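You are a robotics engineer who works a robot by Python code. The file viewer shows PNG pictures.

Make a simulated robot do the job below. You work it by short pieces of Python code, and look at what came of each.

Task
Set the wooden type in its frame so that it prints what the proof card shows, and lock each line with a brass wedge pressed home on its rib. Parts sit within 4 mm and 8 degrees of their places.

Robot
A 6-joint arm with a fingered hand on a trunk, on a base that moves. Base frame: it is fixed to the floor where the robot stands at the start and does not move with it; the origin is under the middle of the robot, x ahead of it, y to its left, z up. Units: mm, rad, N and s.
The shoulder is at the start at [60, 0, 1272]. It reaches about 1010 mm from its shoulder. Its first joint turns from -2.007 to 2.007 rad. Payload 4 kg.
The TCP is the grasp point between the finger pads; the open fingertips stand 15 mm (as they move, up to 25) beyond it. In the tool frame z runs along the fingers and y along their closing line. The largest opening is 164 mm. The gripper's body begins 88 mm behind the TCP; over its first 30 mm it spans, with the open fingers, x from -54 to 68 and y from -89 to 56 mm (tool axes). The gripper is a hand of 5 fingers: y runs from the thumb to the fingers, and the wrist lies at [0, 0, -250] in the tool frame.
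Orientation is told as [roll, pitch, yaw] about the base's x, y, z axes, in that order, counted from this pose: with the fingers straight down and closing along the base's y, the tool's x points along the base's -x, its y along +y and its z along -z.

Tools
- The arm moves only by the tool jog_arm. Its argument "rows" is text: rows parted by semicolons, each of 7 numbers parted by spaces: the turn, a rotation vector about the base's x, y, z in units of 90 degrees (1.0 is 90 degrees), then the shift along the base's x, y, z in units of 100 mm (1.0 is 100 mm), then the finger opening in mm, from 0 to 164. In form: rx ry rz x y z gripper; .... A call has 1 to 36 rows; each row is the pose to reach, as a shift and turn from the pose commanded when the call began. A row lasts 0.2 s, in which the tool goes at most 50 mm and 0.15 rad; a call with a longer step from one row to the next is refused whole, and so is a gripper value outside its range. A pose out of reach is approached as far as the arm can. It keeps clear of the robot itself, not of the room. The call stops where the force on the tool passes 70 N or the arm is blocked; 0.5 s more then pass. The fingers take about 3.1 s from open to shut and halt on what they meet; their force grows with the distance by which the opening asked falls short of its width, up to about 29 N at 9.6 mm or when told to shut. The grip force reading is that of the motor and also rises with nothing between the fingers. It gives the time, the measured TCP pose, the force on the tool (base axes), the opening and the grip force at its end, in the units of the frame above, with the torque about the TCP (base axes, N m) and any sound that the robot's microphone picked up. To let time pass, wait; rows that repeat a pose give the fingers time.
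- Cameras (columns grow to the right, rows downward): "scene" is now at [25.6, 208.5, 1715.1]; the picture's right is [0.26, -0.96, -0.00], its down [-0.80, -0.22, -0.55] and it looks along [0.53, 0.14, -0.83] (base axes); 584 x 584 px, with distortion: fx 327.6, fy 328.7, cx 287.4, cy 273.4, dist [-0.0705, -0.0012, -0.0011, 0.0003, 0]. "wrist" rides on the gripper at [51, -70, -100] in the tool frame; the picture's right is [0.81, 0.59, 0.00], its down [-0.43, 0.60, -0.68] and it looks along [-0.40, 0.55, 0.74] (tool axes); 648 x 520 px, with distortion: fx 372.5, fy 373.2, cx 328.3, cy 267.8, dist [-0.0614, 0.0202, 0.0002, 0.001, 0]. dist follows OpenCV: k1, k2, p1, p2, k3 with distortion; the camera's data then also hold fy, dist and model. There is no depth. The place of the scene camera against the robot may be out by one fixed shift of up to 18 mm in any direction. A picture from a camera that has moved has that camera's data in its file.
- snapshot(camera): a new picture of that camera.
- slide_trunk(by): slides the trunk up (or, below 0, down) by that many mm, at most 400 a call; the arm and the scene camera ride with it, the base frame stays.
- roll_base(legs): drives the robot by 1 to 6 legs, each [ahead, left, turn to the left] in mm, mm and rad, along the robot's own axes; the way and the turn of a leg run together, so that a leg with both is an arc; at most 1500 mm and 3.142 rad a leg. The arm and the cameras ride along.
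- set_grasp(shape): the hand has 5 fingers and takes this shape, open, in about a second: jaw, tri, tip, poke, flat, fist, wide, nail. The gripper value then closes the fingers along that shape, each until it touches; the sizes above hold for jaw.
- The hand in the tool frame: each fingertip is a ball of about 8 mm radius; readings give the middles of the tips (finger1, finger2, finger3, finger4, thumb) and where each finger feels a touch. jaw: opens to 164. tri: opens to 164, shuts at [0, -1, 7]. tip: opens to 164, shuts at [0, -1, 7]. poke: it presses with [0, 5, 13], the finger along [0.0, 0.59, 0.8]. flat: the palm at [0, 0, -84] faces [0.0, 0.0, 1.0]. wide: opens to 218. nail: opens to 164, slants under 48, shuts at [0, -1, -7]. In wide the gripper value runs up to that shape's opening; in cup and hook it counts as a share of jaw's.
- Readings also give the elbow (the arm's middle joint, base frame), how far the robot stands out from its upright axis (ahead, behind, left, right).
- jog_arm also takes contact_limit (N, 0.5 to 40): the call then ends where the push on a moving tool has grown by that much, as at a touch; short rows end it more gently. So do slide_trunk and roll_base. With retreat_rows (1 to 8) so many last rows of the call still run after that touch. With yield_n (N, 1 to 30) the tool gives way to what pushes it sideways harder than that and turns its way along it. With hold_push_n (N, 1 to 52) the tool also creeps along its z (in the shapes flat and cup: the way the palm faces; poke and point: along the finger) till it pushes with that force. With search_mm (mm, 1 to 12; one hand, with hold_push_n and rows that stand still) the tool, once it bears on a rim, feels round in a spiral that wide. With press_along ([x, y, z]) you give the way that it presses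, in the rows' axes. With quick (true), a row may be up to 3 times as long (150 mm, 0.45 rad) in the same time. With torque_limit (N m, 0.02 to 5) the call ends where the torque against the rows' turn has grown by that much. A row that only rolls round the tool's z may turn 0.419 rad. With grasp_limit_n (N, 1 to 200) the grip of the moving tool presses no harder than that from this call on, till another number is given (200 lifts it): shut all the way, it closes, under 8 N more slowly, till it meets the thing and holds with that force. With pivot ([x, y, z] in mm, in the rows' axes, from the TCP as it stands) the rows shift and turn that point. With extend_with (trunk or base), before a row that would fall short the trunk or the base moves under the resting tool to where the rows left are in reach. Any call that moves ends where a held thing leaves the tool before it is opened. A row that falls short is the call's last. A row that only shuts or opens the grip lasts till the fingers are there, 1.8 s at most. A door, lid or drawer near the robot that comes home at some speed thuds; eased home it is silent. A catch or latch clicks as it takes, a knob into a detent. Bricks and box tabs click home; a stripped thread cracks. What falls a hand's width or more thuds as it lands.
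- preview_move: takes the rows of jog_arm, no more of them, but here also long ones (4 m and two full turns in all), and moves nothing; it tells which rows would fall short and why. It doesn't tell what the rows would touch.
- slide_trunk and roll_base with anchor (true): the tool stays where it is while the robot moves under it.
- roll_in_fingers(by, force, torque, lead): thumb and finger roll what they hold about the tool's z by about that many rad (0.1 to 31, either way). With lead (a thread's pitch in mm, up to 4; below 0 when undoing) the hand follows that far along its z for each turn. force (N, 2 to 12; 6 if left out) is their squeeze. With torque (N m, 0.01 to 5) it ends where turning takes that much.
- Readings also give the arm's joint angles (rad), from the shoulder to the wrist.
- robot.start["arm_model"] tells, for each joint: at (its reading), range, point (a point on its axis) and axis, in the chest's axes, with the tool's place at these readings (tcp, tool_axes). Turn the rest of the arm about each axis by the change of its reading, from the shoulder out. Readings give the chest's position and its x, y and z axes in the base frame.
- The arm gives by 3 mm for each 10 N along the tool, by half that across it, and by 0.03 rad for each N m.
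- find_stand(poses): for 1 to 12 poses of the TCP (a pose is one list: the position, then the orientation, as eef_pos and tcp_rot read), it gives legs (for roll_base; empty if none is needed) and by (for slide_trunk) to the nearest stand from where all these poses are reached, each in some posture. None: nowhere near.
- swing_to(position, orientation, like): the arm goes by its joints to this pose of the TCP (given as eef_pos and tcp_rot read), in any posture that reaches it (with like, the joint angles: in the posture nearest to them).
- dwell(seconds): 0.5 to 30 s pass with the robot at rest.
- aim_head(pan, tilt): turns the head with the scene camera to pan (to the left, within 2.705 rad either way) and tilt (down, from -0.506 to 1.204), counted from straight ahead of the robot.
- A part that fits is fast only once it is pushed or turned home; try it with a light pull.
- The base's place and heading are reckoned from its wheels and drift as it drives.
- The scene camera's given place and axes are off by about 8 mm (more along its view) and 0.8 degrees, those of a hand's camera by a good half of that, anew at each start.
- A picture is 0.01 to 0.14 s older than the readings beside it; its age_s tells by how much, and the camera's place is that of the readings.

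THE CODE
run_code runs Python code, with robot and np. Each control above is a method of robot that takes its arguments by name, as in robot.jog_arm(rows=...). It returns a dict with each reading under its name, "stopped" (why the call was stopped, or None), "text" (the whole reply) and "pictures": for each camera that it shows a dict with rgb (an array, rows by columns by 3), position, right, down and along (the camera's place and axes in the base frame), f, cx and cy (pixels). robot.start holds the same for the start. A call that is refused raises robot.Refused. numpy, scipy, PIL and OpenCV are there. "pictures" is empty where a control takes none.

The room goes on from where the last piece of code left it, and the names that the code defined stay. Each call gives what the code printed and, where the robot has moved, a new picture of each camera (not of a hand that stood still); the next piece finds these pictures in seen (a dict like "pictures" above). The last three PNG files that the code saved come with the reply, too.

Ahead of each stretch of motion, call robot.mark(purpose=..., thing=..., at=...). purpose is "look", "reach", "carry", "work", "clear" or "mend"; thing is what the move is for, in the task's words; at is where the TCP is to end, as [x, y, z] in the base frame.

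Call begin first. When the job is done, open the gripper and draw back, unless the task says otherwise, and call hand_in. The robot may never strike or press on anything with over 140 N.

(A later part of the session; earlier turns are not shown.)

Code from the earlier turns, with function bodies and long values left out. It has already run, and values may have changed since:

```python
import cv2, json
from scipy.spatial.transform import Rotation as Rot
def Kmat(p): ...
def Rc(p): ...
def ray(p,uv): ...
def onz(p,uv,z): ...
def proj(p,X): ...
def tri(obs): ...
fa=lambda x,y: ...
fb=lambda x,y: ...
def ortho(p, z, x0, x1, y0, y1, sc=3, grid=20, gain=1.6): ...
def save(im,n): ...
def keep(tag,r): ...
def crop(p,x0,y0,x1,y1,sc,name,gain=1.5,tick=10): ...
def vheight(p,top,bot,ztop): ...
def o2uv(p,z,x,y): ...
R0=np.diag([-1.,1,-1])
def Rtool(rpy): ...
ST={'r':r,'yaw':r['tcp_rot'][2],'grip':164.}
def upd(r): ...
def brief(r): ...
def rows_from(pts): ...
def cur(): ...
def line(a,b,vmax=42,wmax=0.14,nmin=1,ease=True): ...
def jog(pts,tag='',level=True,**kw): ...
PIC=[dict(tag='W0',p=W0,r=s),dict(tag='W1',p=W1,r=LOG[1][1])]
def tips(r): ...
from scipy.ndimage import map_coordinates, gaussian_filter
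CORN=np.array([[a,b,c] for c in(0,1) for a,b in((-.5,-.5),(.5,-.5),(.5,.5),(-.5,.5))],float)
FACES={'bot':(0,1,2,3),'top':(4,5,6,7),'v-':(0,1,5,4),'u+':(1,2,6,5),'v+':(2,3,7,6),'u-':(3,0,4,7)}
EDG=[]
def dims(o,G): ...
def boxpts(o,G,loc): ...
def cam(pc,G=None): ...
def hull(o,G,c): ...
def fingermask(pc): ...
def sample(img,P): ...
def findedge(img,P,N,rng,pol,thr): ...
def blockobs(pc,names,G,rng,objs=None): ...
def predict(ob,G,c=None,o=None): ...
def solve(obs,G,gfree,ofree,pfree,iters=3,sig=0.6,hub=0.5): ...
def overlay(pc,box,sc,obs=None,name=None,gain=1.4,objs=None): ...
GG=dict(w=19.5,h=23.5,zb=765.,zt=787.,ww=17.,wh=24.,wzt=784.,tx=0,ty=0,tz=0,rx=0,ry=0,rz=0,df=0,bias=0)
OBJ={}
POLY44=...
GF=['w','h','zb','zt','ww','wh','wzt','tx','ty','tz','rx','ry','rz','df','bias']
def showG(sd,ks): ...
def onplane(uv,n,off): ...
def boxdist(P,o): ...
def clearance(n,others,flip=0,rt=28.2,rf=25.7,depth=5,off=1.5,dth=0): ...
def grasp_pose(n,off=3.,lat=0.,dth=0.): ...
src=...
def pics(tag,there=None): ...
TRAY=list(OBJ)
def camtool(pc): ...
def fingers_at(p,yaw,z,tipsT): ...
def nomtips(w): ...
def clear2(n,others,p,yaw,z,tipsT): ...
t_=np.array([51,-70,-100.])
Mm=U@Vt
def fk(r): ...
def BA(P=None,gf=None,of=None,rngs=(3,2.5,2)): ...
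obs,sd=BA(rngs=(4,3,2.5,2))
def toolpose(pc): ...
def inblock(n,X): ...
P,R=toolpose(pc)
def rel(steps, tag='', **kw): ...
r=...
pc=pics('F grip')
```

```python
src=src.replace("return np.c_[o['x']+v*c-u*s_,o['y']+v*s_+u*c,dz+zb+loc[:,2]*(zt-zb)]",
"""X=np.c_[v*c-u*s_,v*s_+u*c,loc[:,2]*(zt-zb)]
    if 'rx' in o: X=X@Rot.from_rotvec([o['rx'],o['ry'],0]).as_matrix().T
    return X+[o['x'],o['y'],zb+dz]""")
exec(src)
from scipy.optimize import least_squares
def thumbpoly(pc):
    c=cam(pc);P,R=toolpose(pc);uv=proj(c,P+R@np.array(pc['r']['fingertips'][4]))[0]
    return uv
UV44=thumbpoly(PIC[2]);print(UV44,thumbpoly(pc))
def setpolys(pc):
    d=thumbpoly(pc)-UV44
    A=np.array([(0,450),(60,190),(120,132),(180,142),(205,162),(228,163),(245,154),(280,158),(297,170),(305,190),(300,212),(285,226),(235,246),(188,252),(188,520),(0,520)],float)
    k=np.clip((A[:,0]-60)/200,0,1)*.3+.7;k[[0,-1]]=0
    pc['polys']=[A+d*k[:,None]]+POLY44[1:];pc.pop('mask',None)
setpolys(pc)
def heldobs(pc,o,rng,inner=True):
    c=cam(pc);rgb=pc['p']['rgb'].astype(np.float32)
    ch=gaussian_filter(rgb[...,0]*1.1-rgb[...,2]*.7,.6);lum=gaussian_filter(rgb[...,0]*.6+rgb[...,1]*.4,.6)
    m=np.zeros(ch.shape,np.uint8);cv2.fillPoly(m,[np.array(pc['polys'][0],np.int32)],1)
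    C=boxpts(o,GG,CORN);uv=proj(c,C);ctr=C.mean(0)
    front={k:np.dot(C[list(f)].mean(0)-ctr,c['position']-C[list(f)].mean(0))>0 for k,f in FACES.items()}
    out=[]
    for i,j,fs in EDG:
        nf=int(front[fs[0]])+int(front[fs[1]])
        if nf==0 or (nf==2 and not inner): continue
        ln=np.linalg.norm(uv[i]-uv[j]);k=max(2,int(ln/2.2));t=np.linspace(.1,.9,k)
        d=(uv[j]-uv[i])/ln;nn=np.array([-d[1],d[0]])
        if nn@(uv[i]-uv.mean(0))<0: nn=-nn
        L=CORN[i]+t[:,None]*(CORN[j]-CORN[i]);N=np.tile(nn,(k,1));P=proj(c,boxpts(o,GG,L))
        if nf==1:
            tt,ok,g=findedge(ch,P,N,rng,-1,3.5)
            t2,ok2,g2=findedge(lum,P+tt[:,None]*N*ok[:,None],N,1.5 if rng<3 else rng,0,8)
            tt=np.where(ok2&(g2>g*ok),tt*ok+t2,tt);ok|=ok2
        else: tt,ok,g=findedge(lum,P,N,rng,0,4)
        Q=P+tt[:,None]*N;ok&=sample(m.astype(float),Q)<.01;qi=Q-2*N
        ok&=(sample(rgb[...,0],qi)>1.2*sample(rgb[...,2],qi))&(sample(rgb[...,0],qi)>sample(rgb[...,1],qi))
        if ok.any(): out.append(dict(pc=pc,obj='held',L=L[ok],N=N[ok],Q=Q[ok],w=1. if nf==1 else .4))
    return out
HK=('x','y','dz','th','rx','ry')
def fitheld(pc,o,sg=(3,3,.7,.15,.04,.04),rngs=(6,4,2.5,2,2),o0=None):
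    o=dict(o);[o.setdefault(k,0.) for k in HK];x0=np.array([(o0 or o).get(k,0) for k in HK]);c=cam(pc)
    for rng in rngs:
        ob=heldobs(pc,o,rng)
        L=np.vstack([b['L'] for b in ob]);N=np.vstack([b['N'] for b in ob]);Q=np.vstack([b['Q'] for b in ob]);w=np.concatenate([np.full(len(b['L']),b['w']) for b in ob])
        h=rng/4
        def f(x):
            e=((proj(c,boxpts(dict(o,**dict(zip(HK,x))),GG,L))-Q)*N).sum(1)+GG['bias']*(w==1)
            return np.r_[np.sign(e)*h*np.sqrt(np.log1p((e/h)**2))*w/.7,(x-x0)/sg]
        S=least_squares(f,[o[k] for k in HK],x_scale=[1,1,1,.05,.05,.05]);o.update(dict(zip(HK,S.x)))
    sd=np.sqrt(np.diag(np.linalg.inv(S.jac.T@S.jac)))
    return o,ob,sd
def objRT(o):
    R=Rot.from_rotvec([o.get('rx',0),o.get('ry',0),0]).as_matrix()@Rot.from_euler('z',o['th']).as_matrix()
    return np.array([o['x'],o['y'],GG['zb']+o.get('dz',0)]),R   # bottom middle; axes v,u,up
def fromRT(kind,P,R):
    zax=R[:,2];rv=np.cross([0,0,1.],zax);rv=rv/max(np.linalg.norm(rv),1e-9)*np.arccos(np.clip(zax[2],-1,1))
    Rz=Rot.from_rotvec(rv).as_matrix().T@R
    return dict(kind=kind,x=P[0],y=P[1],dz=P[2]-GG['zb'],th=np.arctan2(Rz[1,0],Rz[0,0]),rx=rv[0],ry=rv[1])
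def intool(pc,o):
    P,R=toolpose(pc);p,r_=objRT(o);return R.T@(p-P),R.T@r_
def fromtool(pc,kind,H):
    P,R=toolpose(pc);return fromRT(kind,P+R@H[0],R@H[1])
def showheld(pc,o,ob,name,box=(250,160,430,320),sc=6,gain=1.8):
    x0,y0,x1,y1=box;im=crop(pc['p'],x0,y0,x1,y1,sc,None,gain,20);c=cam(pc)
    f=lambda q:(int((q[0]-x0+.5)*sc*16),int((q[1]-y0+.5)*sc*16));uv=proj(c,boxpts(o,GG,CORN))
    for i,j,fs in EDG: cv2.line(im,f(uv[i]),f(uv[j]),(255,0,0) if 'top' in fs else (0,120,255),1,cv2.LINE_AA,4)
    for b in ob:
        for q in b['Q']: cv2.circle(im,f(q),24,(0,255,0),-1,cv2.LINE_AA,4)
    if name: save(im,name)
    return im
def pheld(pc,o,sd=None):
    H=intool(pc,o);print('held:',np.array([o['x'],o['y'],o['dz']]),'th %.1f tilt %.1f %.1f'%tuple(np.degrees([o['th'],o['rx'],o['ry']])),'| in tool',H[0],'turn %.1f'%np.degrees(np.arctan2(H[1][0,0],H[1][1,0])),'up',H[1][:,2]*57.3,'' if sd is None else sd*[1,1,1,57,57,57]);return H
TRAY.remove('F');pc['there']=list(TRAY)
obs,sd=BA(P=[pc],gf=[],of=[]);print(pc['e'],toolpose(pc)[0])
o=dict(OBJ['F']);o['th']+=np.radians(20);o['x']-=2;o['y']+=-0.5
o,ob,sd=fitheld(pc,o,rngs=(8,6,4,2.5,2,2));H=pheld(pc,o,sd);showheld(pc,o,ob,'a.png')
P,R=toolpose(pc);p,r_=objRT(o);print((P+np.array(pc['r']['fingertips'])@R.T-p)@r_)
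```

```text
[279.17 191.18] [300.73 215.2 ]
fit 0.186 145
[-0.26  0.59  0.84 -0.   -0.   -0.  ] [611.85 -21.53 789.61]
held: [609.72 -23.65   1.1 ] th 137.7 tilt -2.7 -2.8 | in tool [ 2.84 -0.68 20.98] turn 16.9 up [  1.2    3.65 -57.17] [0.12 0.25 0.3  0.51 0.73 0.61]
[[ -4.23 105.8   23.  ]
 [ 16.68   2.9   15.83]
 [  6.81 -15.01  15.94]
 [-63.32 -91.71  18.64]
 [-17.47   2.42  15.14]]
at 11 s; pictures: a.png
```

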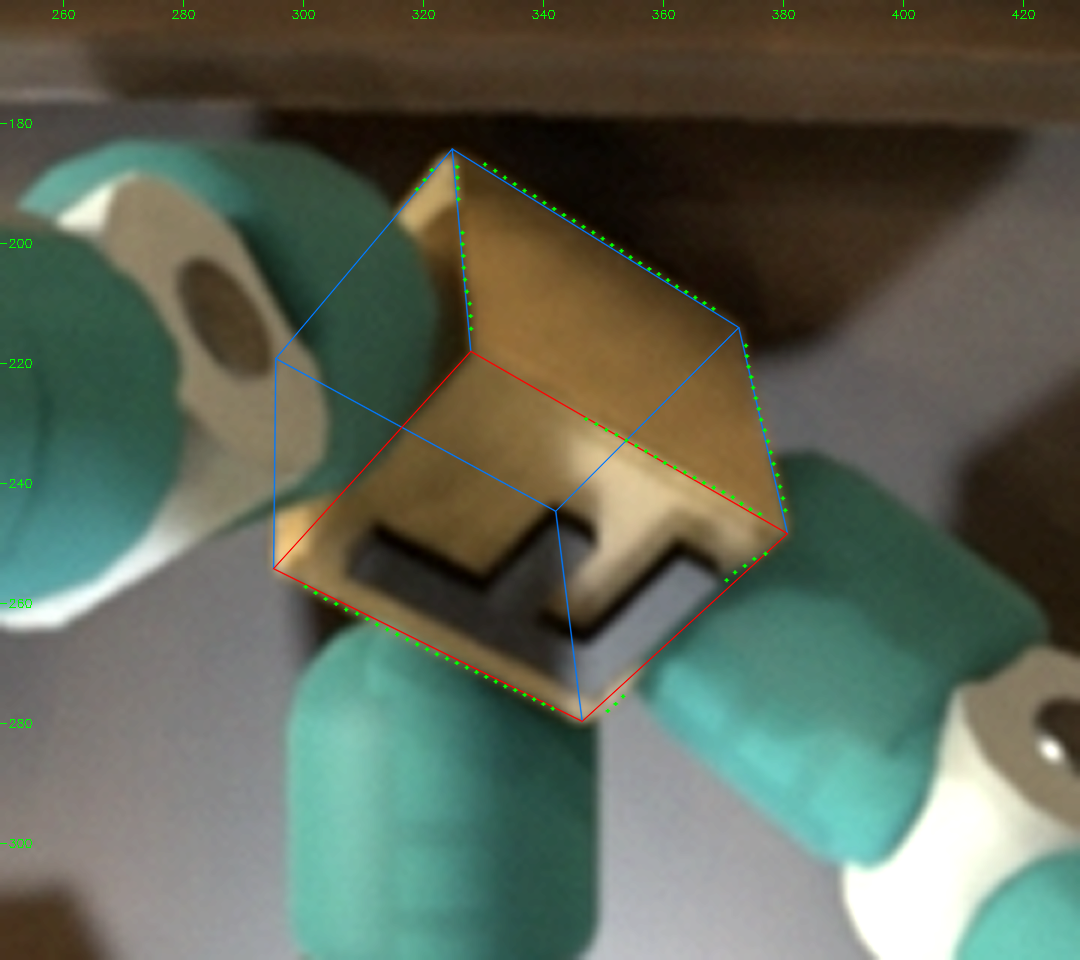

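```python
from scipy.interpolate import CubicSpline
def yawof(R): return Rot.from_matrix(R@R0).as_euler('xyz')
def unwrap_yaw(yaw,p):
    q1=-np.arctan2(p[1]-232,p[0]-138);q7=(-np.pi/2-yaw-q1+np.pi)%(2*np.pi)-np.pi
    return -np.pi/2-q7-q1
def state():
    r=ST['r'];return np.array(list(r['eef_pos'])+list(r['tcp_rot'][:2])+[unwrap_yaw(r['tcp_rot'][2],r['eef_pos']),ST['grip']])
def Rs(q): # tilt kept in base axes
    return Rot.from_euler('xyz',q[3:6])
def rows7(pts,q0):
    out=[]
    for q in pts:
        v=(Rs(q)*Rs(q0).inv()).as_rotvec();dy=q[5]-q0[5]
        if abs(dy)>3.0:
            a_=np.linalg.norm(v);ax=v/a_;v=min([ax*(a_+2*np.pi*k) for k in(-1,0,1)],key=lambda u:abs(u[2]-dy))
        out.append(' '.join('%.5f'%a_ for a_ in list(v/(np.pi/2))+list((q[:3]-q0[:3])/100))+' %.1f'%q[6])
    return '; '.join(out)
def sm(u): u=np.clip(u,0,1);return u*u*(3-2*u)
def arc(q0,q1,ztop,up=22,down=10,vmax=44,wmax=.142,gopen=(.25,.6)):
    # straight up by `up`, a flowing way over at ztop, straight down the last `down`
    u=np.linspace(0,1,2001);h=sm((u-.12)/.76)
    P=q0+(q1-q0)*h[:,None]
    P[:,2]=q0[2]+(ztop-q0[2])*sm(u/.26)+(q1[2]-ztop)*sm((u-.7)/.3)
    P[:,6]=q0[6]+(q1[6]-q0[6])*np.clip((u-gopen[0])/(gopen[1]-gopen[0]),0,1)
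    d=np.diff(P,axis=0);edge=np.minimum(u[1:],1-u[:-1])
    vm=np.clip(12+edge*180,0,vmax)
    cost=np.maximum(np.linalg.norm(d[:,:3],axis=1)/vm,np.linalg.norm(d[:,3:6],axis=1)/wmax)+1e-6
    cs=np.r_[0,np.cumsum(cost)];n=int(np.ceil(cs[-1]))
    return [np.array([np.interp(t,cs,P[:,k]) for k in range(7)]) for t in np.linspace(0,cs[-1],n+1)[1:]]
def go(pts,q0,tag='',**kw):
    r=robot.jog_arm(rows=rows7(pts,q0),**kw);ST['grip']=pts[-1][6];ST['r']=r;keep(tag,r);r['aim']=pts[-1]
    brief(r);print('   aim',pts[-1][:3],pts[-1][3:6]*1000,'tips',[r['fingertips'][i] for i in(0,1,2,4)]);return r
def tool_for(H,pos,th):
    Ro=Rot.from_euler('z',th).as_matrix();Rt=Ro@H[1].T;P=np.array(pos)-Rt@H[0];e=yawof(Rt)
    return np.r_[P,e[0],e[1],unwrap_yaw(e[2],P)]
q0=state();q1=np.r_[tool_for(H,[650,365.5,806],np.radians(2.5)),0];print(q0,q1)
pts=arc(q0,q1,850);print(np.array(pts));print(robot.preview_move(rows=rows7(pts,q0))['text'])
```

```text
[611.8  -21.7  790.5   -0.     0.     0.54   0.  ] [648.55 362.48 826.91   0.06   0.02  -1.82   0.  ]
[[611.8  -21.7  813.08  -0.     0.     0.54   0.  ]
 [613.11  -8.02 843.39  -0.     0.     0.45   0.  ]
 [615.24  14.27 850.     0.     0.     0.32   0.  ]
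 [617.37  36.57 850.     0.01   0.01   0.18   0.  ]
 [619.51  58.86 850.     0.01   0.01   0.04   0.  ]
 [621.64  81.15 850.     0.01   0.01  -0.1    0.  ]
 [623.77 103.45 850.     0.02   0.01  -0.23   0.  ]
 [625.9  125.74 850.     0.02   0.01  -0.37   0.  ]
 [628.04 148.03 850.     0.03   0.01  -0.51   0.  ]
 [630.17 170.32 850.     0.03   0.01  -0.64   0.  ]
 [632.3  192.62 850.     0.03   0.01  -0.78   0.  ]
 [634.43 214.91 850.     0.04   0.01  -0.92   0.  ]
 [636.57 237.2  850.     0.04   0.02  -1.05   0.  ]
 [638.7  259.5  850.     0.05   0.02  -1.19   0.  ]
 [640.83 281.79 850.     0.05   0.02  -1.33   0.  ]
 [642.97 304.08 850.     0.05   0.02  -1.46   0.  ]
 [645.1  326.37 849.08   0.06   0.02  -1.6    0.  ]
 [647.23 348.67 844.68   0.06   0.02  -1.74   0.  ]
 [648.55 362.48 826.91   0.06   0.02  -1.82   0.  ]]
every row is in reach
fingertips at the last pose, as now bent (base frame): [[640.0, 469.0, 827.0], [665.0, 368.0, 821.0], [656.0, 350.0, 821.0], [590.0, 271.0, 823.0], [631.0, 366.0, 819.0]]
at 11 s; pictures: scene, wrist
```

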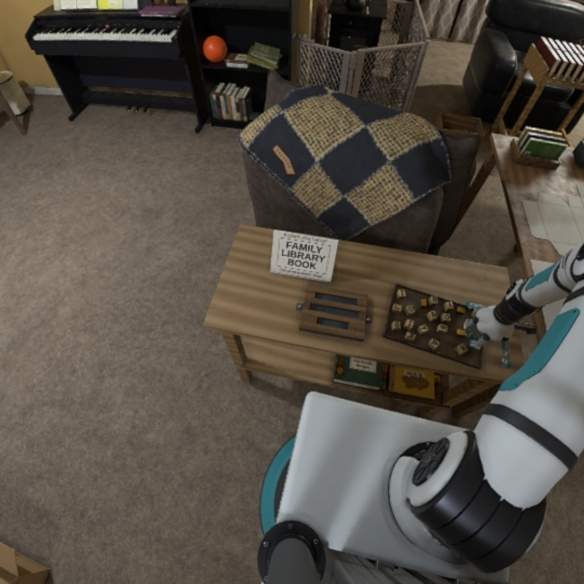

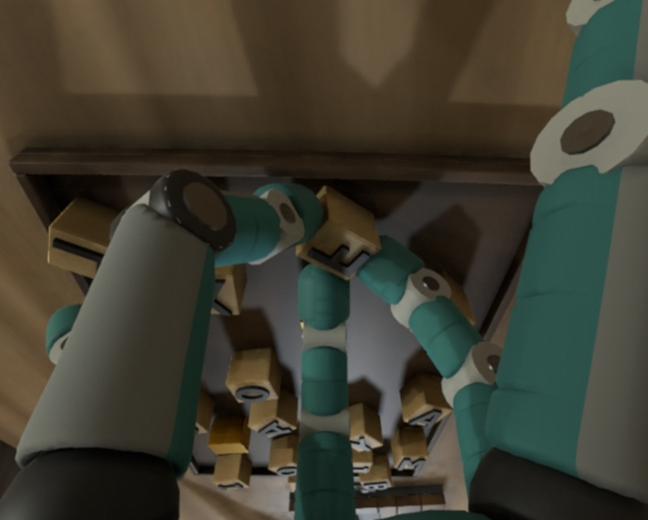

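```python
robot.mark(purpose='carry',thing='type F to the right end of the first line',at=[648,362,790])
first=q0.copy();first[2]+=8
r=go([first]+pts,q0,'F over')
```

```text
t 16.3 pos [646.4, 359.7, 824.1] rot [0.065, 0.017, -1.815] F [0.9, 0.3, 0.1] w 21.4 gf 10.0 stop None
    touch: [-, [8.7, 10.6, 6.7], [-1.8, 9.5, 6.8], -, [1.6, -11.4, 5.8]]
    joints allow a turn about the tool's z of: [2.443, -3.491]
   aim [648.55 362.48 826.91] [   63.68    20.91 -1822.22] tips [[98.2, -31.5, 0.0], [9.7, 13.4, 5.7], [-9.0, 12.2, 5.9], [0.4, -17.1, 4.7]]
at 16 s; pictures: scene, wrist
```

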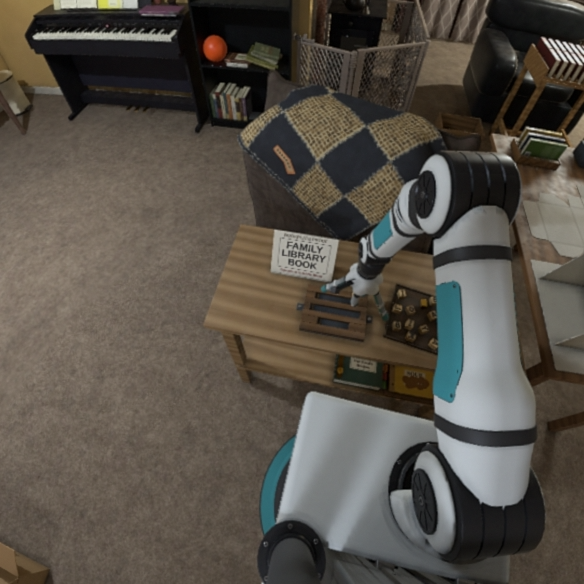

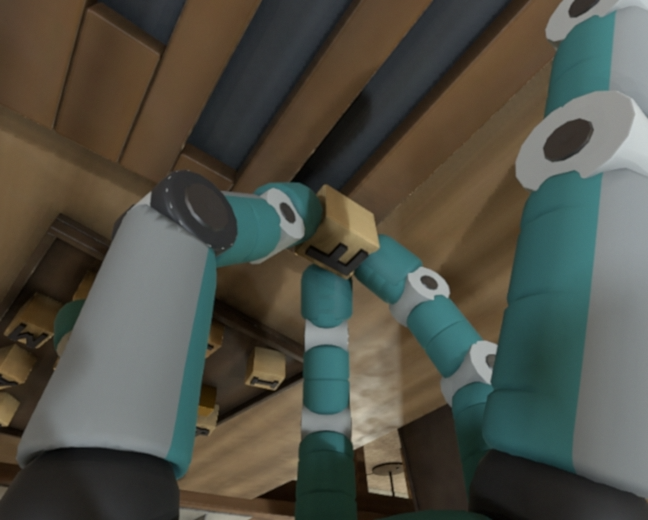

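```python
pc=pics('F over');pc['sg']=[.6,.6,.6,.0015,.0015,.0015];setpolys(pc)
save(ortho(cam(pc),778,530,700,310,440,7,gain=1.8),'a.png')
crop(pc['p'],40,0,520,230,3,'b.png',gain=1.8,tick=20)
o=fromtool(pc,'L',H);o,ob,sd=fitheld(pc,o);H=pheld(pc,o,sd);showheld(pc,o,ob,'c.png');
```

```text
held: [646.53 365.42  35.55] th 3.1 tilt 0.7 -1.2 | in tool [ 2.88 -0.72 21.46] turn 17.0 up [  0.09   2.59 -57.24] [0.24 0.15 0.29 0.56 0.5  0.94]
at 16 s; pictures: a.png, b.png, c.png
```

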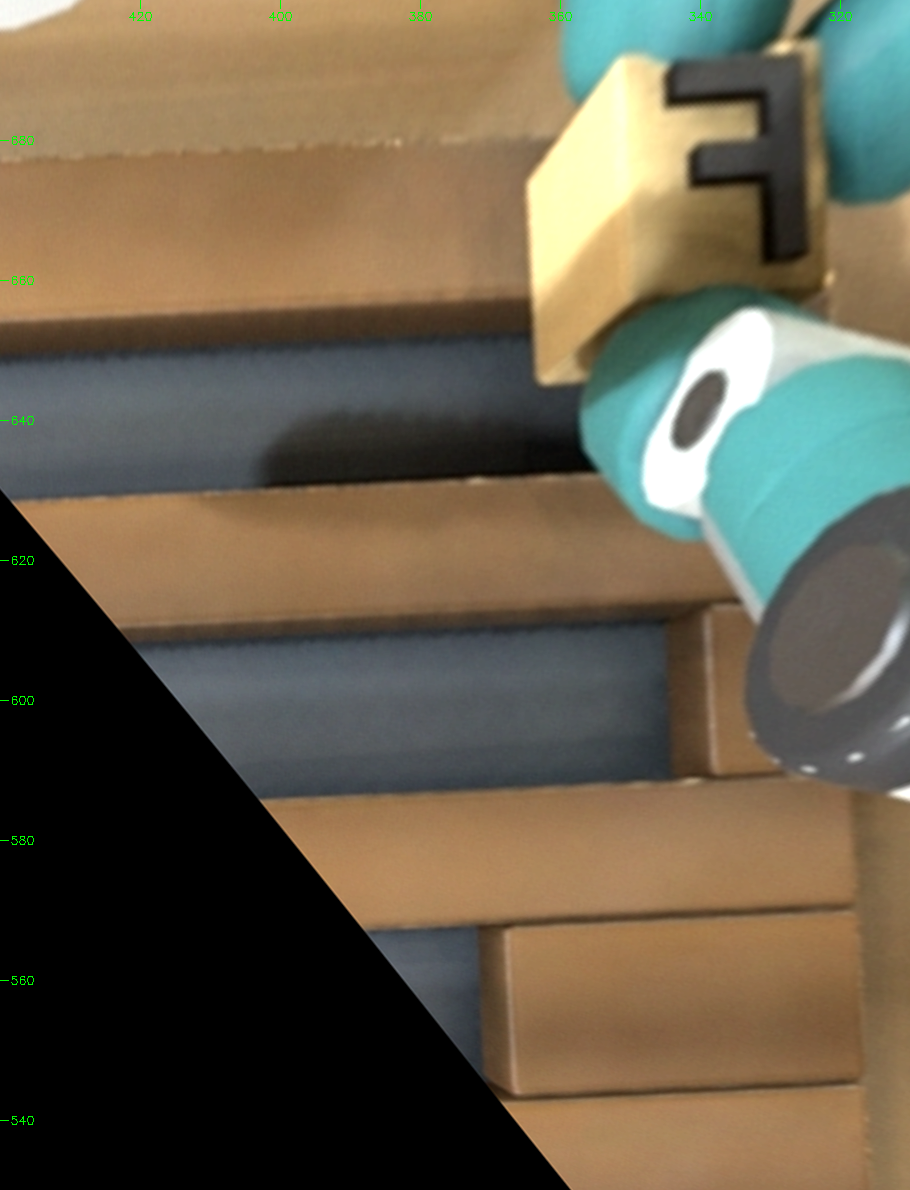

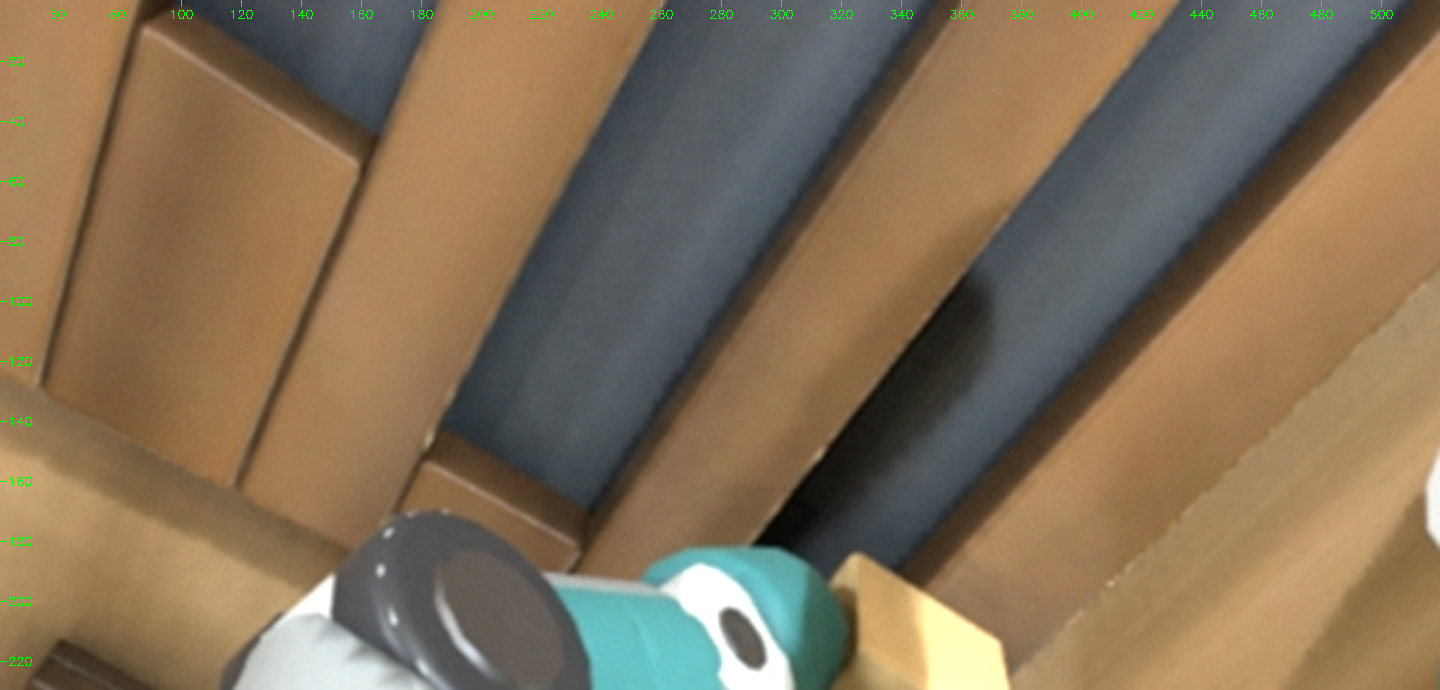

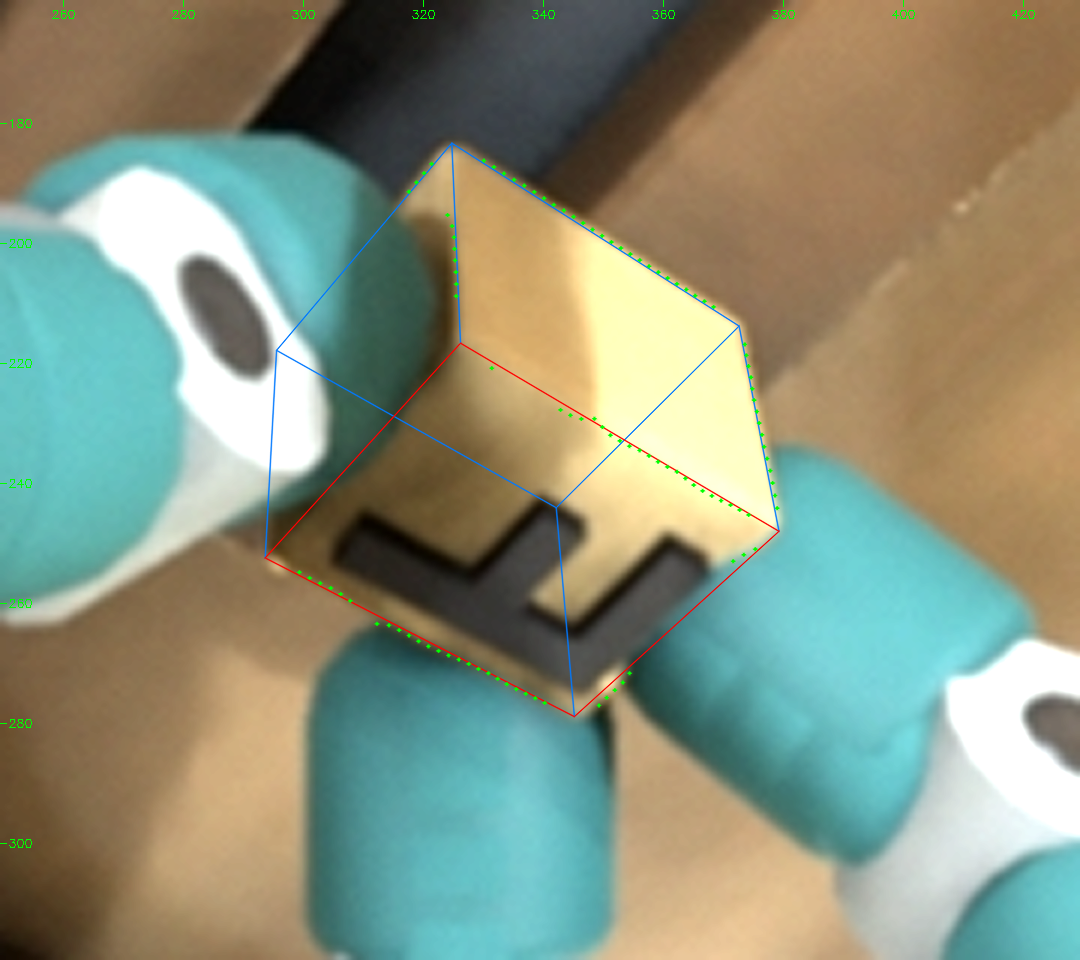

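```python
src2=r'''
def framepts(L,G):
    k=L[:,0].astype(int);uR=np.array([G['uR0'],0,G['uR2']])[k];uL=np.array([G['uL0'],G['uL1'],G['uL2']])[k]
    u=uR+L[:,1]*(uL-uR);v=np.array([G['v0'],0,G['v2']])[k]+L[:,2]*G['sw'];c,s_=np.cos(G['fth']),np.sin(G['fth'])
    return np.c_[G['fx']+v*c-u*s_,G['fy']+v*s_+u*c,G['zs']+L[:,3]*(G['zf']-G['zs'])]
def inframe(X,G=None):
    G=G or GG;X=np.array(X,float);d=X[...,:2]-[G['fx'],G['fy']];c,s_=np.cos(G['fth']),np.sin(G['fth'])
    return np.stack([d@[-s_,c],d@[c,s_],X[...,2]-G['zs']],-1)
def fromframe(u,v,z):
    G=GG;c,s_=np.cos(G['fth']),np.sin(G['fth']);return np.array([G['fx']+v*c-u*s_,G['fy']+v*s_+u*c,G['zs']+z])
def frameobs(pc,G,rng):
    c=cam(pc,G);rgb=pc['p']['rgb'].astype(np.float32);m=fingermask(pc)
    ch=gaussian_filter(rgb[...,0]-rgb[...,2],.6);lum=gaussian_filter(rgb[...,0]*.6+rgb[...,1]*.4,.6)
    cu,cv_,_=inframe(c['position'],G);out=[]
    H=[hull(OBJ[n],G,c) for n in pc['there'] if ((boxpts(OBJ[n],G,CORN)-c['position'])@c['along']).min()>40]+([hull(pc['held'],G,c)] if 'held' in pc else [])
    for k in range(3):
        vc=[G['v0'],0,G['v2']][k];uR=[G['uR0'],0,G['uR2']][k];uL=G['uL%d'%k];ln=uL-uR
        a_=np.arange(5,ln-20,2.5)/ln;b_=np.linspace(-.3,.3,8);E=[]
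        for sd_ in(-.5,.5):
            wall=(cv_-(vc+sd_*G['sw']))*sd_<0
            E.append((np.c_[a_*0+k,a_,a_*0+sd_,a_*0+(0 if wall else 1)],[0,0,sd_*.02,0],'f',wall))
            if wall: E.append((np.c_[a_*0+k,a_,a_*0+sd_,a_*0+1],[0,0,sd_*.02,0],'t',wall))
        wall=cu>uR
        E.append((np.c_[b_*0+k,b_*0,b_,b_*0+(0 if wall else 1)],[0,-.003,0,0],'f',wall))
        if wall: E.append((np.c_[b_*0+k,b_*0,b_,b_*0+1],[0,-.003,0,0],'t',wall))
        E.append((np.c_[b_*0+k,b_*0+1,b_,b_*0+1],[0,.003,0,0],'t',cu<uL))
        for L,dl,ty,wall in E:
            X=framepts(L,G);d=X-c['position'];ok=(d@c['along'])/np.linalg.norm(d,axis=1)>.62
            if ok.sum()<3: continue
            L=L[ok];X=X[ok];P=proj(c,X);T=np.gradient(P,axis=0);T/=np.linalg.norm(T,axis=1,keepdims=True);N=np.c_[-T[:,1],T[:,0]]
            N*=np.sign(((proj(c,framepts(L+dl,G))-P)*N).sum(1))[:,None]
            ok=(P[:,0]>6)&(P[:,0]<641)&(P[:,1]>6)&(P[:,1]<513)&(sample(m.astype(float),P)<.01)
            if wall:
                L2=L.copy();L2[:,3]=1-L2[:,3];ww=np.abs(((proj(c,framepts(L2,G))-P)*N).sum(1))
                if ty=='t': ok&=ww>4.5
            for h in H:
                if ok.any() and np.linalg.norm(P-h[:,0].mean(0),axis=1).min()<120: ok&=np.array([cv2.pointPolygonTest(h,(float(a),float(b)),True)<-4 for a,b in P])
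            if ok.sum()<3: continue
            if ty=='f':
                t,ok2,g=findedge(ch,P,N,rng,1,2.5);ok&=ok2;qi=P+(t[:,None]-3)*N
                ok&=sample(rgb[...,2],qi)>.9*sample(rgb[...,0],qi)
            else:
                t,ok2,g=findedge(lum,P,N,min(rng,2.5),1,3);ok&=ok2
            if ok.sum()>2: out.append(dict(pc=pc,obj='frame',L=L[ok],N=-N[ok],Q=(P+t[:,None]*N)[ok],B=(0. if (wall and ty=='f') else 1.),w=1. if ty=='f' else .45,ty=ty,wall=wall))
    return out
def drawframe(im,pc,box,sc):
    x0,y0,x1,y1=box;c=cam(pc);f=lambda q:(int((q[0]-x0+.5)*sc*16),int((q[1]-y0+.5)*sc*16))
    t=np.linspace(0,1,25)
    for k in range(3):
        for z,col in((1,(255,255,0)),(0,(255,0,255))):
            for (a0,b0),(a1,b1) in(((0,-.5),(1,-.5)),((0,.5),(1,.5)),((0,-.5),(0,.5)),((1,-.5),(1,.5))):
                X=framepts(np.c_[t*0+k,a0+t*(a1-a0),b0+t*(b1-b0),t*0+z],GG);d=X-c['position'];ok=(d@c['along'])/np.linalg.norm(d,axis=1)>.6;uv=proj(c,X)
                for i in range(24):
                    if ok[i] and ok[i+1] and (z==1 or i%2==0): cv2.line(im,f(uv[i]),f(uv[i+1]),col,1,cv2.LINE_AA,4)
    return im
'''
src=src.replace("return ((proj(c,X)-ob['Q'])*ob['N']).sum(1)+bias","return (((proj(c,X)-ob['Q'])*ob['N']).sum(1)+bias)*ob.get('w',1)")
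exec(src);exec(src2)
GG.update(fx=604.,fy=341.,fth=np.radians(2.4),zf=779.,zs=769.,sw=25.,v0=44.6,v2=-44.6,uR0=12.,uR2=30.,uL0=153.,uL1=162.,uL2=130.)
FF=['fx','fy','fth','zf','zs','sw','v0','v2','uR0','uR2','uL0','uL1','uL2'];FRK=set(FF)
pc['held']=o
PIC[1]['polys']=[[(505,285),(545,275),(560,180),(648,100),(648,520),(480,520)]];PIC[1].pop('mask',None)
save(drawframe(overlay(PIC[1],(385,190,545,340),6),PIC[1],(385,190,545,340),6),'a.png')
save(drawframe(overlay(pc,(0,0,540,440),2),pc,(0,0,540,440),2),'b.png')
```

```text
at 16 s; pictures: a.png, b.png
```

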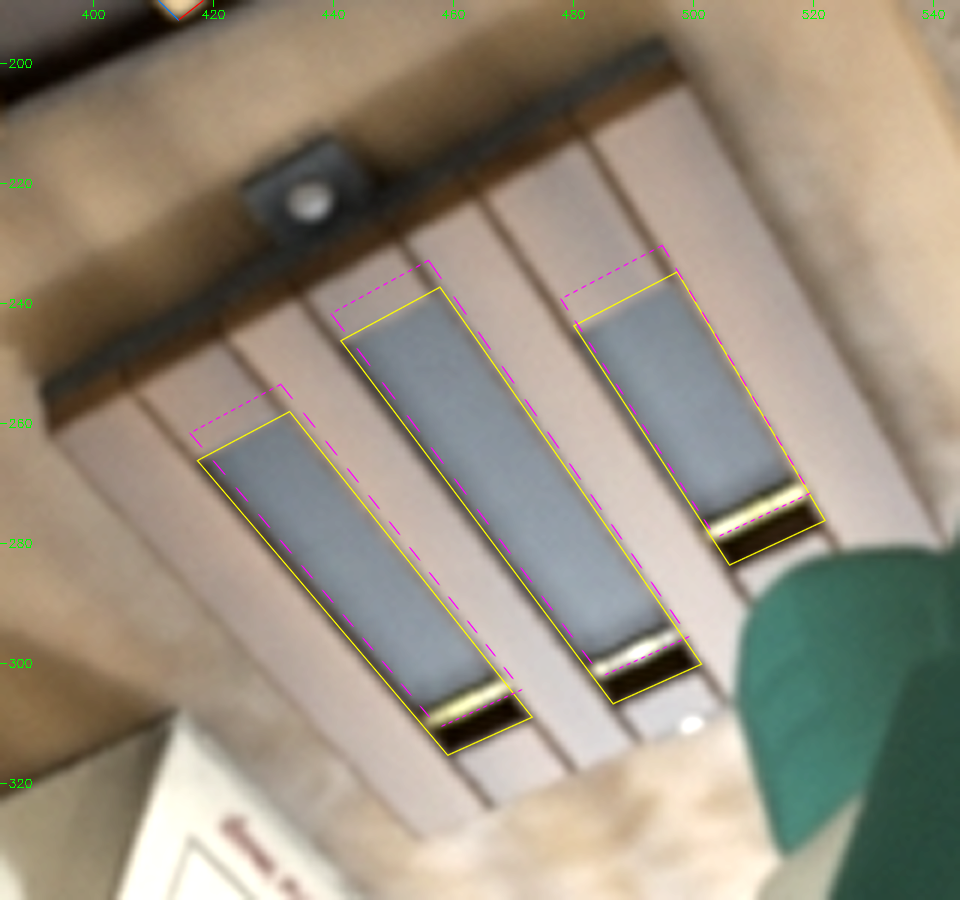

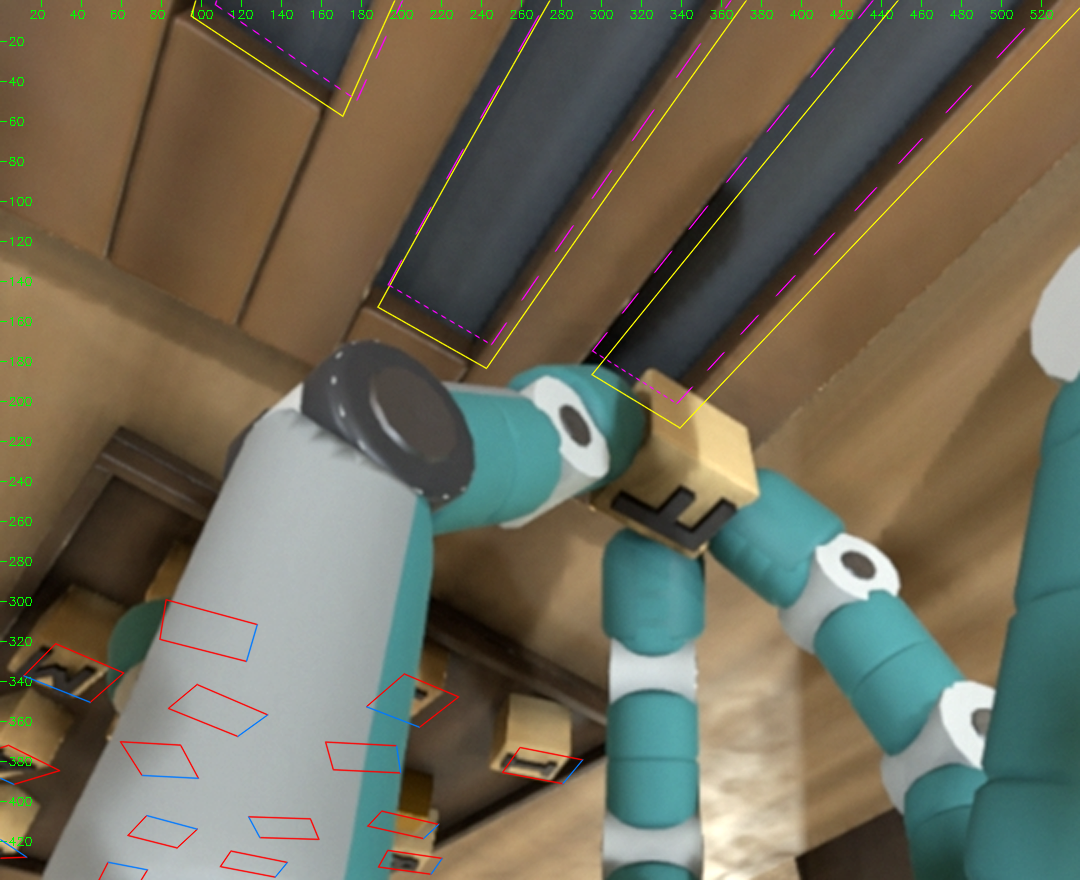

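```python
def getobs(q,rng):
    ob=blockobs(q,[n for n in q['there']],GG,rng)
    if q.get('frame'): ob+=frameobs(q,GG,rng)
    return ob
def BA(P=None,gf=None,of=None,rngs=(3,2.5,2),quiet=False):
    P=P or PIC
    for rng in rngs:
        obs=sum([getobs(q,rng) for q in P],[])
        m,n,sd=solve(obs,GG,GF+FF if gf is None else gf,list(OBJ) if of is None else of,P,hub=rng/4)
    if not quiet: print('fit',round(m,3),n)
    return obs,sd
PIC[1]['frame']=True;pc['frame']=True;PIC[0]['frame']=True
PIC[0]['polys']=[[(490,380),(530,200),(648,100),(648,520),(470,520)]];PIC[0].pop('mask',None)
pc['e']=np.array([3.7,0,0,0,0,0.])
for rng in(5,3):
    pc['sg']=[4,4,1,.0015,.0015,.004];solve(getobs(pc,rng),GG,[],[],[pc],hub=rng/4);print(pc['e'])
ob_=sum([getobs(q,2.5) for q in PIC],[]);pc['sg']=[.6,.6,.6,.0015,.0015,.0015]
solve(ob_,GG,GF+FF,list(OBJ),PIC,hub=2,iters=5)
obs,sd=BA();showG(sd,GF);showG(sd,FF)
for q in PIC: print(q['tag'],q['e'][:3],q['e'][3:]*1000)
print(camtool(pc))
save(drawframe(overlay(PIC[1],(385,190,545,340),6,obs),PIC[1],(385,190,545,340),6),'a.png')
save(drawframe(overlay(pc,(0,0,540,440),2,obs),pc,(0,0,540,440),2),'b.png')
```

```text
[ 3.17  2.26  0.98 -0.    0.    0.  ]
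[ 3.12  2.23  0.95 -0.    0.    0.  ]
fit 0.158 2510
{'w': ((19.43), (0.1)), 'h': ((23.65), (0.1)), 'zb': ((766.0), (2.51)), 'zt': ((786.43), (2.5)), 'ww': ((15.82), (0.14)), 'wh': ((23.84), (0.16)), 'wzt': ((786.51), (2.5)), 'tx': ((1.15), (0.96)), 'ty': ((-0.31), (1.75)), 'tz': ((-0.09), (1.9)), 'rx': ((-0.0044), (0.001)), 'ry': ((-0.0042), (0.0025)), 'rz': ((0.0019), (0.0026)), 'df': ((-0.0003), (0.0014)), 'bias': ((0.3), (0.05))}
{'fx': ((602.17), (0.77)), 'fy': ((340.91), (0.64)), 'fth': ((0.05), (0.0)), 'zf': ((778.28), (2.51)), 'zs': ((768.46), (2.52)), 'sw': ((25.35), (0.1)), 'v0': ((44.48), (0.13)), 'v2': ((-44.3), (0.13)), 'uR0': ((10.04), (0.47)), 'uR2': ((30.68), (0.15)), 'uL0': ((151.65), (1.37)), 'uL1': ((161.97), (1.37)), 'uL2': ((131.4), (1.85))}
W0 [-2.33 -6.74  0.42] [-0.69 -0.2  -0.31]
W1 [-0.01 -0.07 -0.09] [0.05 0.67 0.49]
W2 [ 0.35  0.49 -0.35] [ 0.06  0.39 -0.29]
F hover [-0.15 -0.41 -0.25] [0.21 0.41 0.24]
F low [-0.18 -0.33 -0.09] [-0.58 -0.17  0.16]
F grip [-0.1   0.4   0.36] [ 0.48 -0.71 -1.11]
F over [0.11 0.02 0.26] [-0.19  0.21  0.74]
[  54.09  -71.19 -100.64]
at 16 s; pictures: a.png, b.png
```

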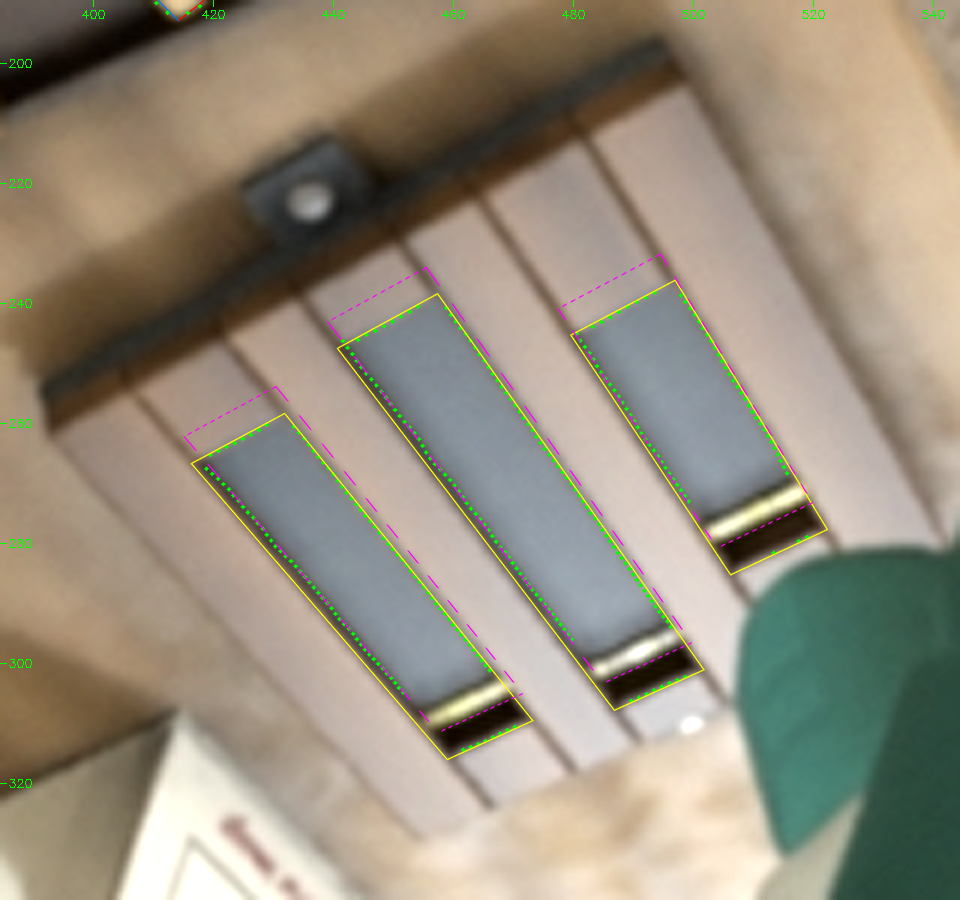

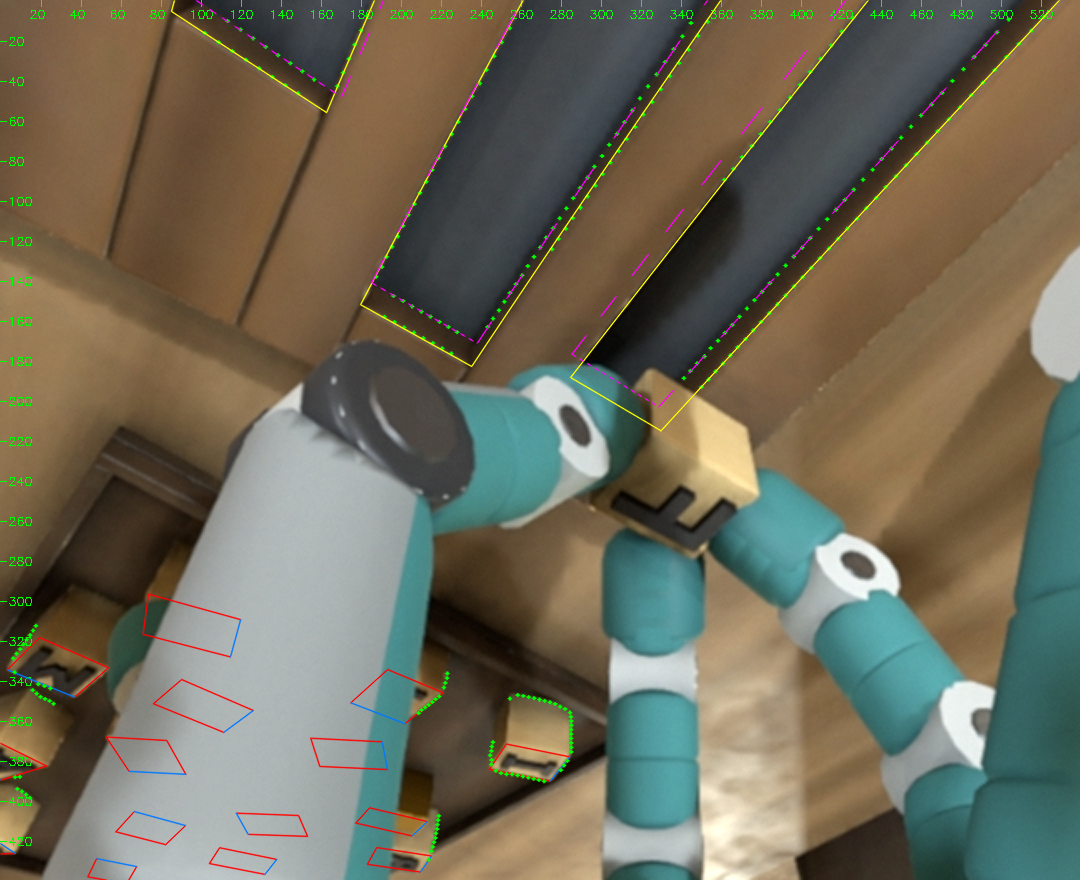

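```python
pg=[q for q in PIC if q['tag']=='F grip'][0]
og=fromtool(pg,'L',H);og['dz']=.5;og,ob,sd=fitheld(pg,og);Hg=pheld(pg,og,sd)
o=fromtool(pc,'L',Hg);o,ob,sd=fitheld(pc,o);H=pheld(pc,o,sd);pc['held']=o
PITCH=20.4
def place_uv(k,i): return [GG['uR0'],0,GG['uR2']][k]+PITCH*(i+.5),[GG['v0'],0,GG['v2']][k]
def report(o,k,i):
    p,R=objRT(o);f=inframe(p);u,v=place_uv(k,i)
    print('bottom: du %.2f dv %.2f z %.2f  dth %.2f tilt %.2f %.2f'%(f[0]-u,f[1]-v,f[2],np.degrees((o['th']-GG['fth']+np.pi)%(2*np.pi)-np.pi),np.degrees(o.get('rx',0)),np.degrees(o.get('ry',0))));return f-[u,v,0]
report(o,0,0)
def picstate(pc):
    P,R=toolpose(pc);e=yawof(R);return np.r_[P,e[0],e[1],unwrap_yaw(e[2],P),ST['grip']]
def target(H,k,i,du,dv,z):
    u,v=place_uv(k,i);return np.r_[tool_for(H,fromframe(u+du,v+dv,z),GG['fth']),ST['grip']]
q0=picstate(pc);q1=target(H,0,0,1.2,0,13);print(q0,q1,(q1-q0)[3:6]*1000)
m_=q1.copy();m_[2]=q0[2]-10
r=go([m_,q1,q1],q0,'F near')
```

```text
held: [607.89 -24.41   1.1 ] th 137.7 tilt -3.1 -3.2 | in tool [ 4.84 -0.17 22.04] turn 16.9 up [  1.35   4.2  -57.13] [0.12 0.25 0.3  0.47 0.7  0.57]
held: [647.79 367.21  36.27] th 3.3 tilt 0.8 -0.8 | in tool [ 4.85 -0.09 22.62] turn 17.2 up [  0.12   2.95 -57.22] [0.24 0.15 0.29 0.58 0.48 0.96]
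bottom: du 3.68 dv 2.43 z 33.82  dth 0.33 tilt 0.79 -0.82
[645.25 362.4  824.76   0.06   0.02  -1.81   0.  ] [643.25 360.12 804.04   0.05   0.    -1.82   0.  ] [-10.62 -16.73  -5.82]
t 17.1 pos [645.7, 358.2, 805.2] rot [0.049, 0.0, -1.827] F [-0.9, 0.1, 0.1] w 21.4 gf 10.5 stop None
    touch: [-, [9.1, 11.1, 5.1], [-2.3, 9.3, 7.0], -, [1.9, -11.6, 5.8]]
    joints allow a turn about the tool's z of: [2.443, -3.491]
   aim [643.25 360.12 804.04] [   51.47     2.02 -1818.47] tips [[98.2, -31.5, 0.0], [9.7, 13.4, 5.7], [-9.0, 12.2, 5.9], [0.4, -17.1, 4.7]]
at 17 s; pictures: scene, wrist
```

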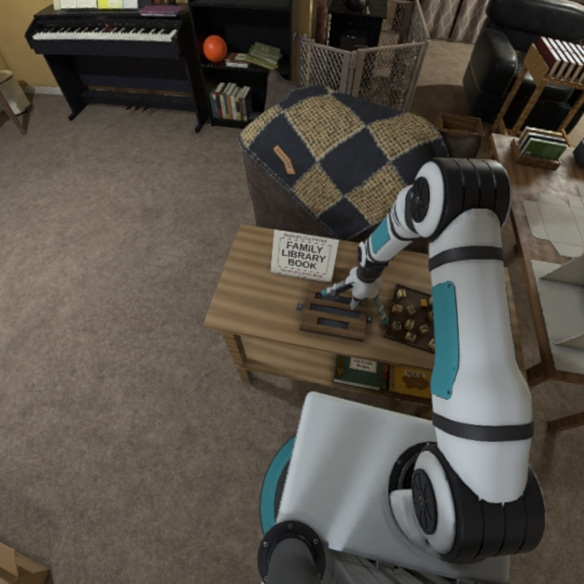

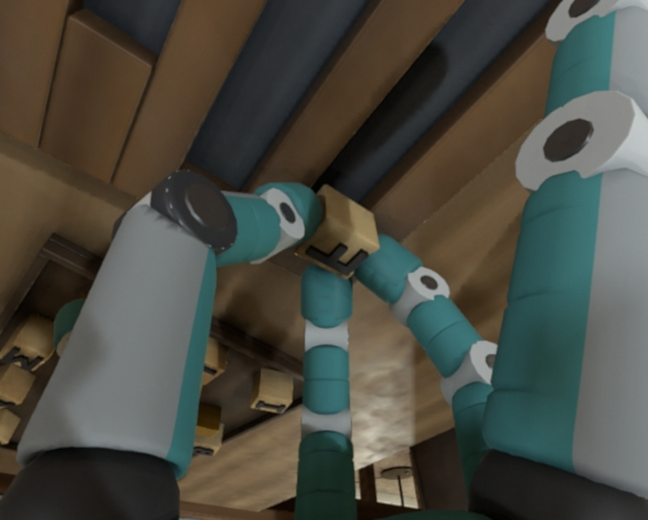

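```python
def look(tag,H=None,kind='L',frame=True,there=None,show='a.png',sg=(1,1,.5,.05,.03,.03)):
    pc=pics(tag,there if there is not None else TRAY+SET);pc['sg']=[.6,.6,.6,.0015,.0015,.0015];setpolys(pc);pc['frame']=frame;pc['e']=np.zeros(6)
    if H is not None: pc['held']=fromtool(pc,kind,H)
    obs,sd=BA([pc],[],[],rngs=(5,3,2));print('e',pc['e'][:3],pc['e'][3:]*1000,'tool',toolpose(pc)[0],yawof(toolpose(pc)[1])*1000)
    if H is None: return pc,obs
    o,ob,sd=fitheld(pc,fromtool(pc,kind,H),sg=sg,rngs=(4,2.5,2));pc['held']=o;H=pheld(pc,o,sd)
    if show:
        box=(230,110,450,310);save(drawframe(showheld(pc,o,ob+obs,None,box,5),pc,box,5),show)
    return pc,o,H
SET=[]
pc,o,H=look('F near',H);report(o,0,0)
```

```text
fit 0.212 254
e [-0.71  2.54 -0.15] [0.45 0.33 1.  ] tool [644.1  358.81 805.22] [   48.22     1.29 -1826.41]
held: [646.19 363.4   16.68] th 2.8 tilt 0.7 0.9 | in tool [ 4.93 -0.23 22.56] turn 17.4 up [ -0.42   3.77 -57.17] [0.2  0.14 0.25 0.45 0.5  0.63]
bottom: du -0.04 dv 0.63 z 14.23  dth -0.18 tilt 0.74 0.85
at 17 s; pictures: a.png
```

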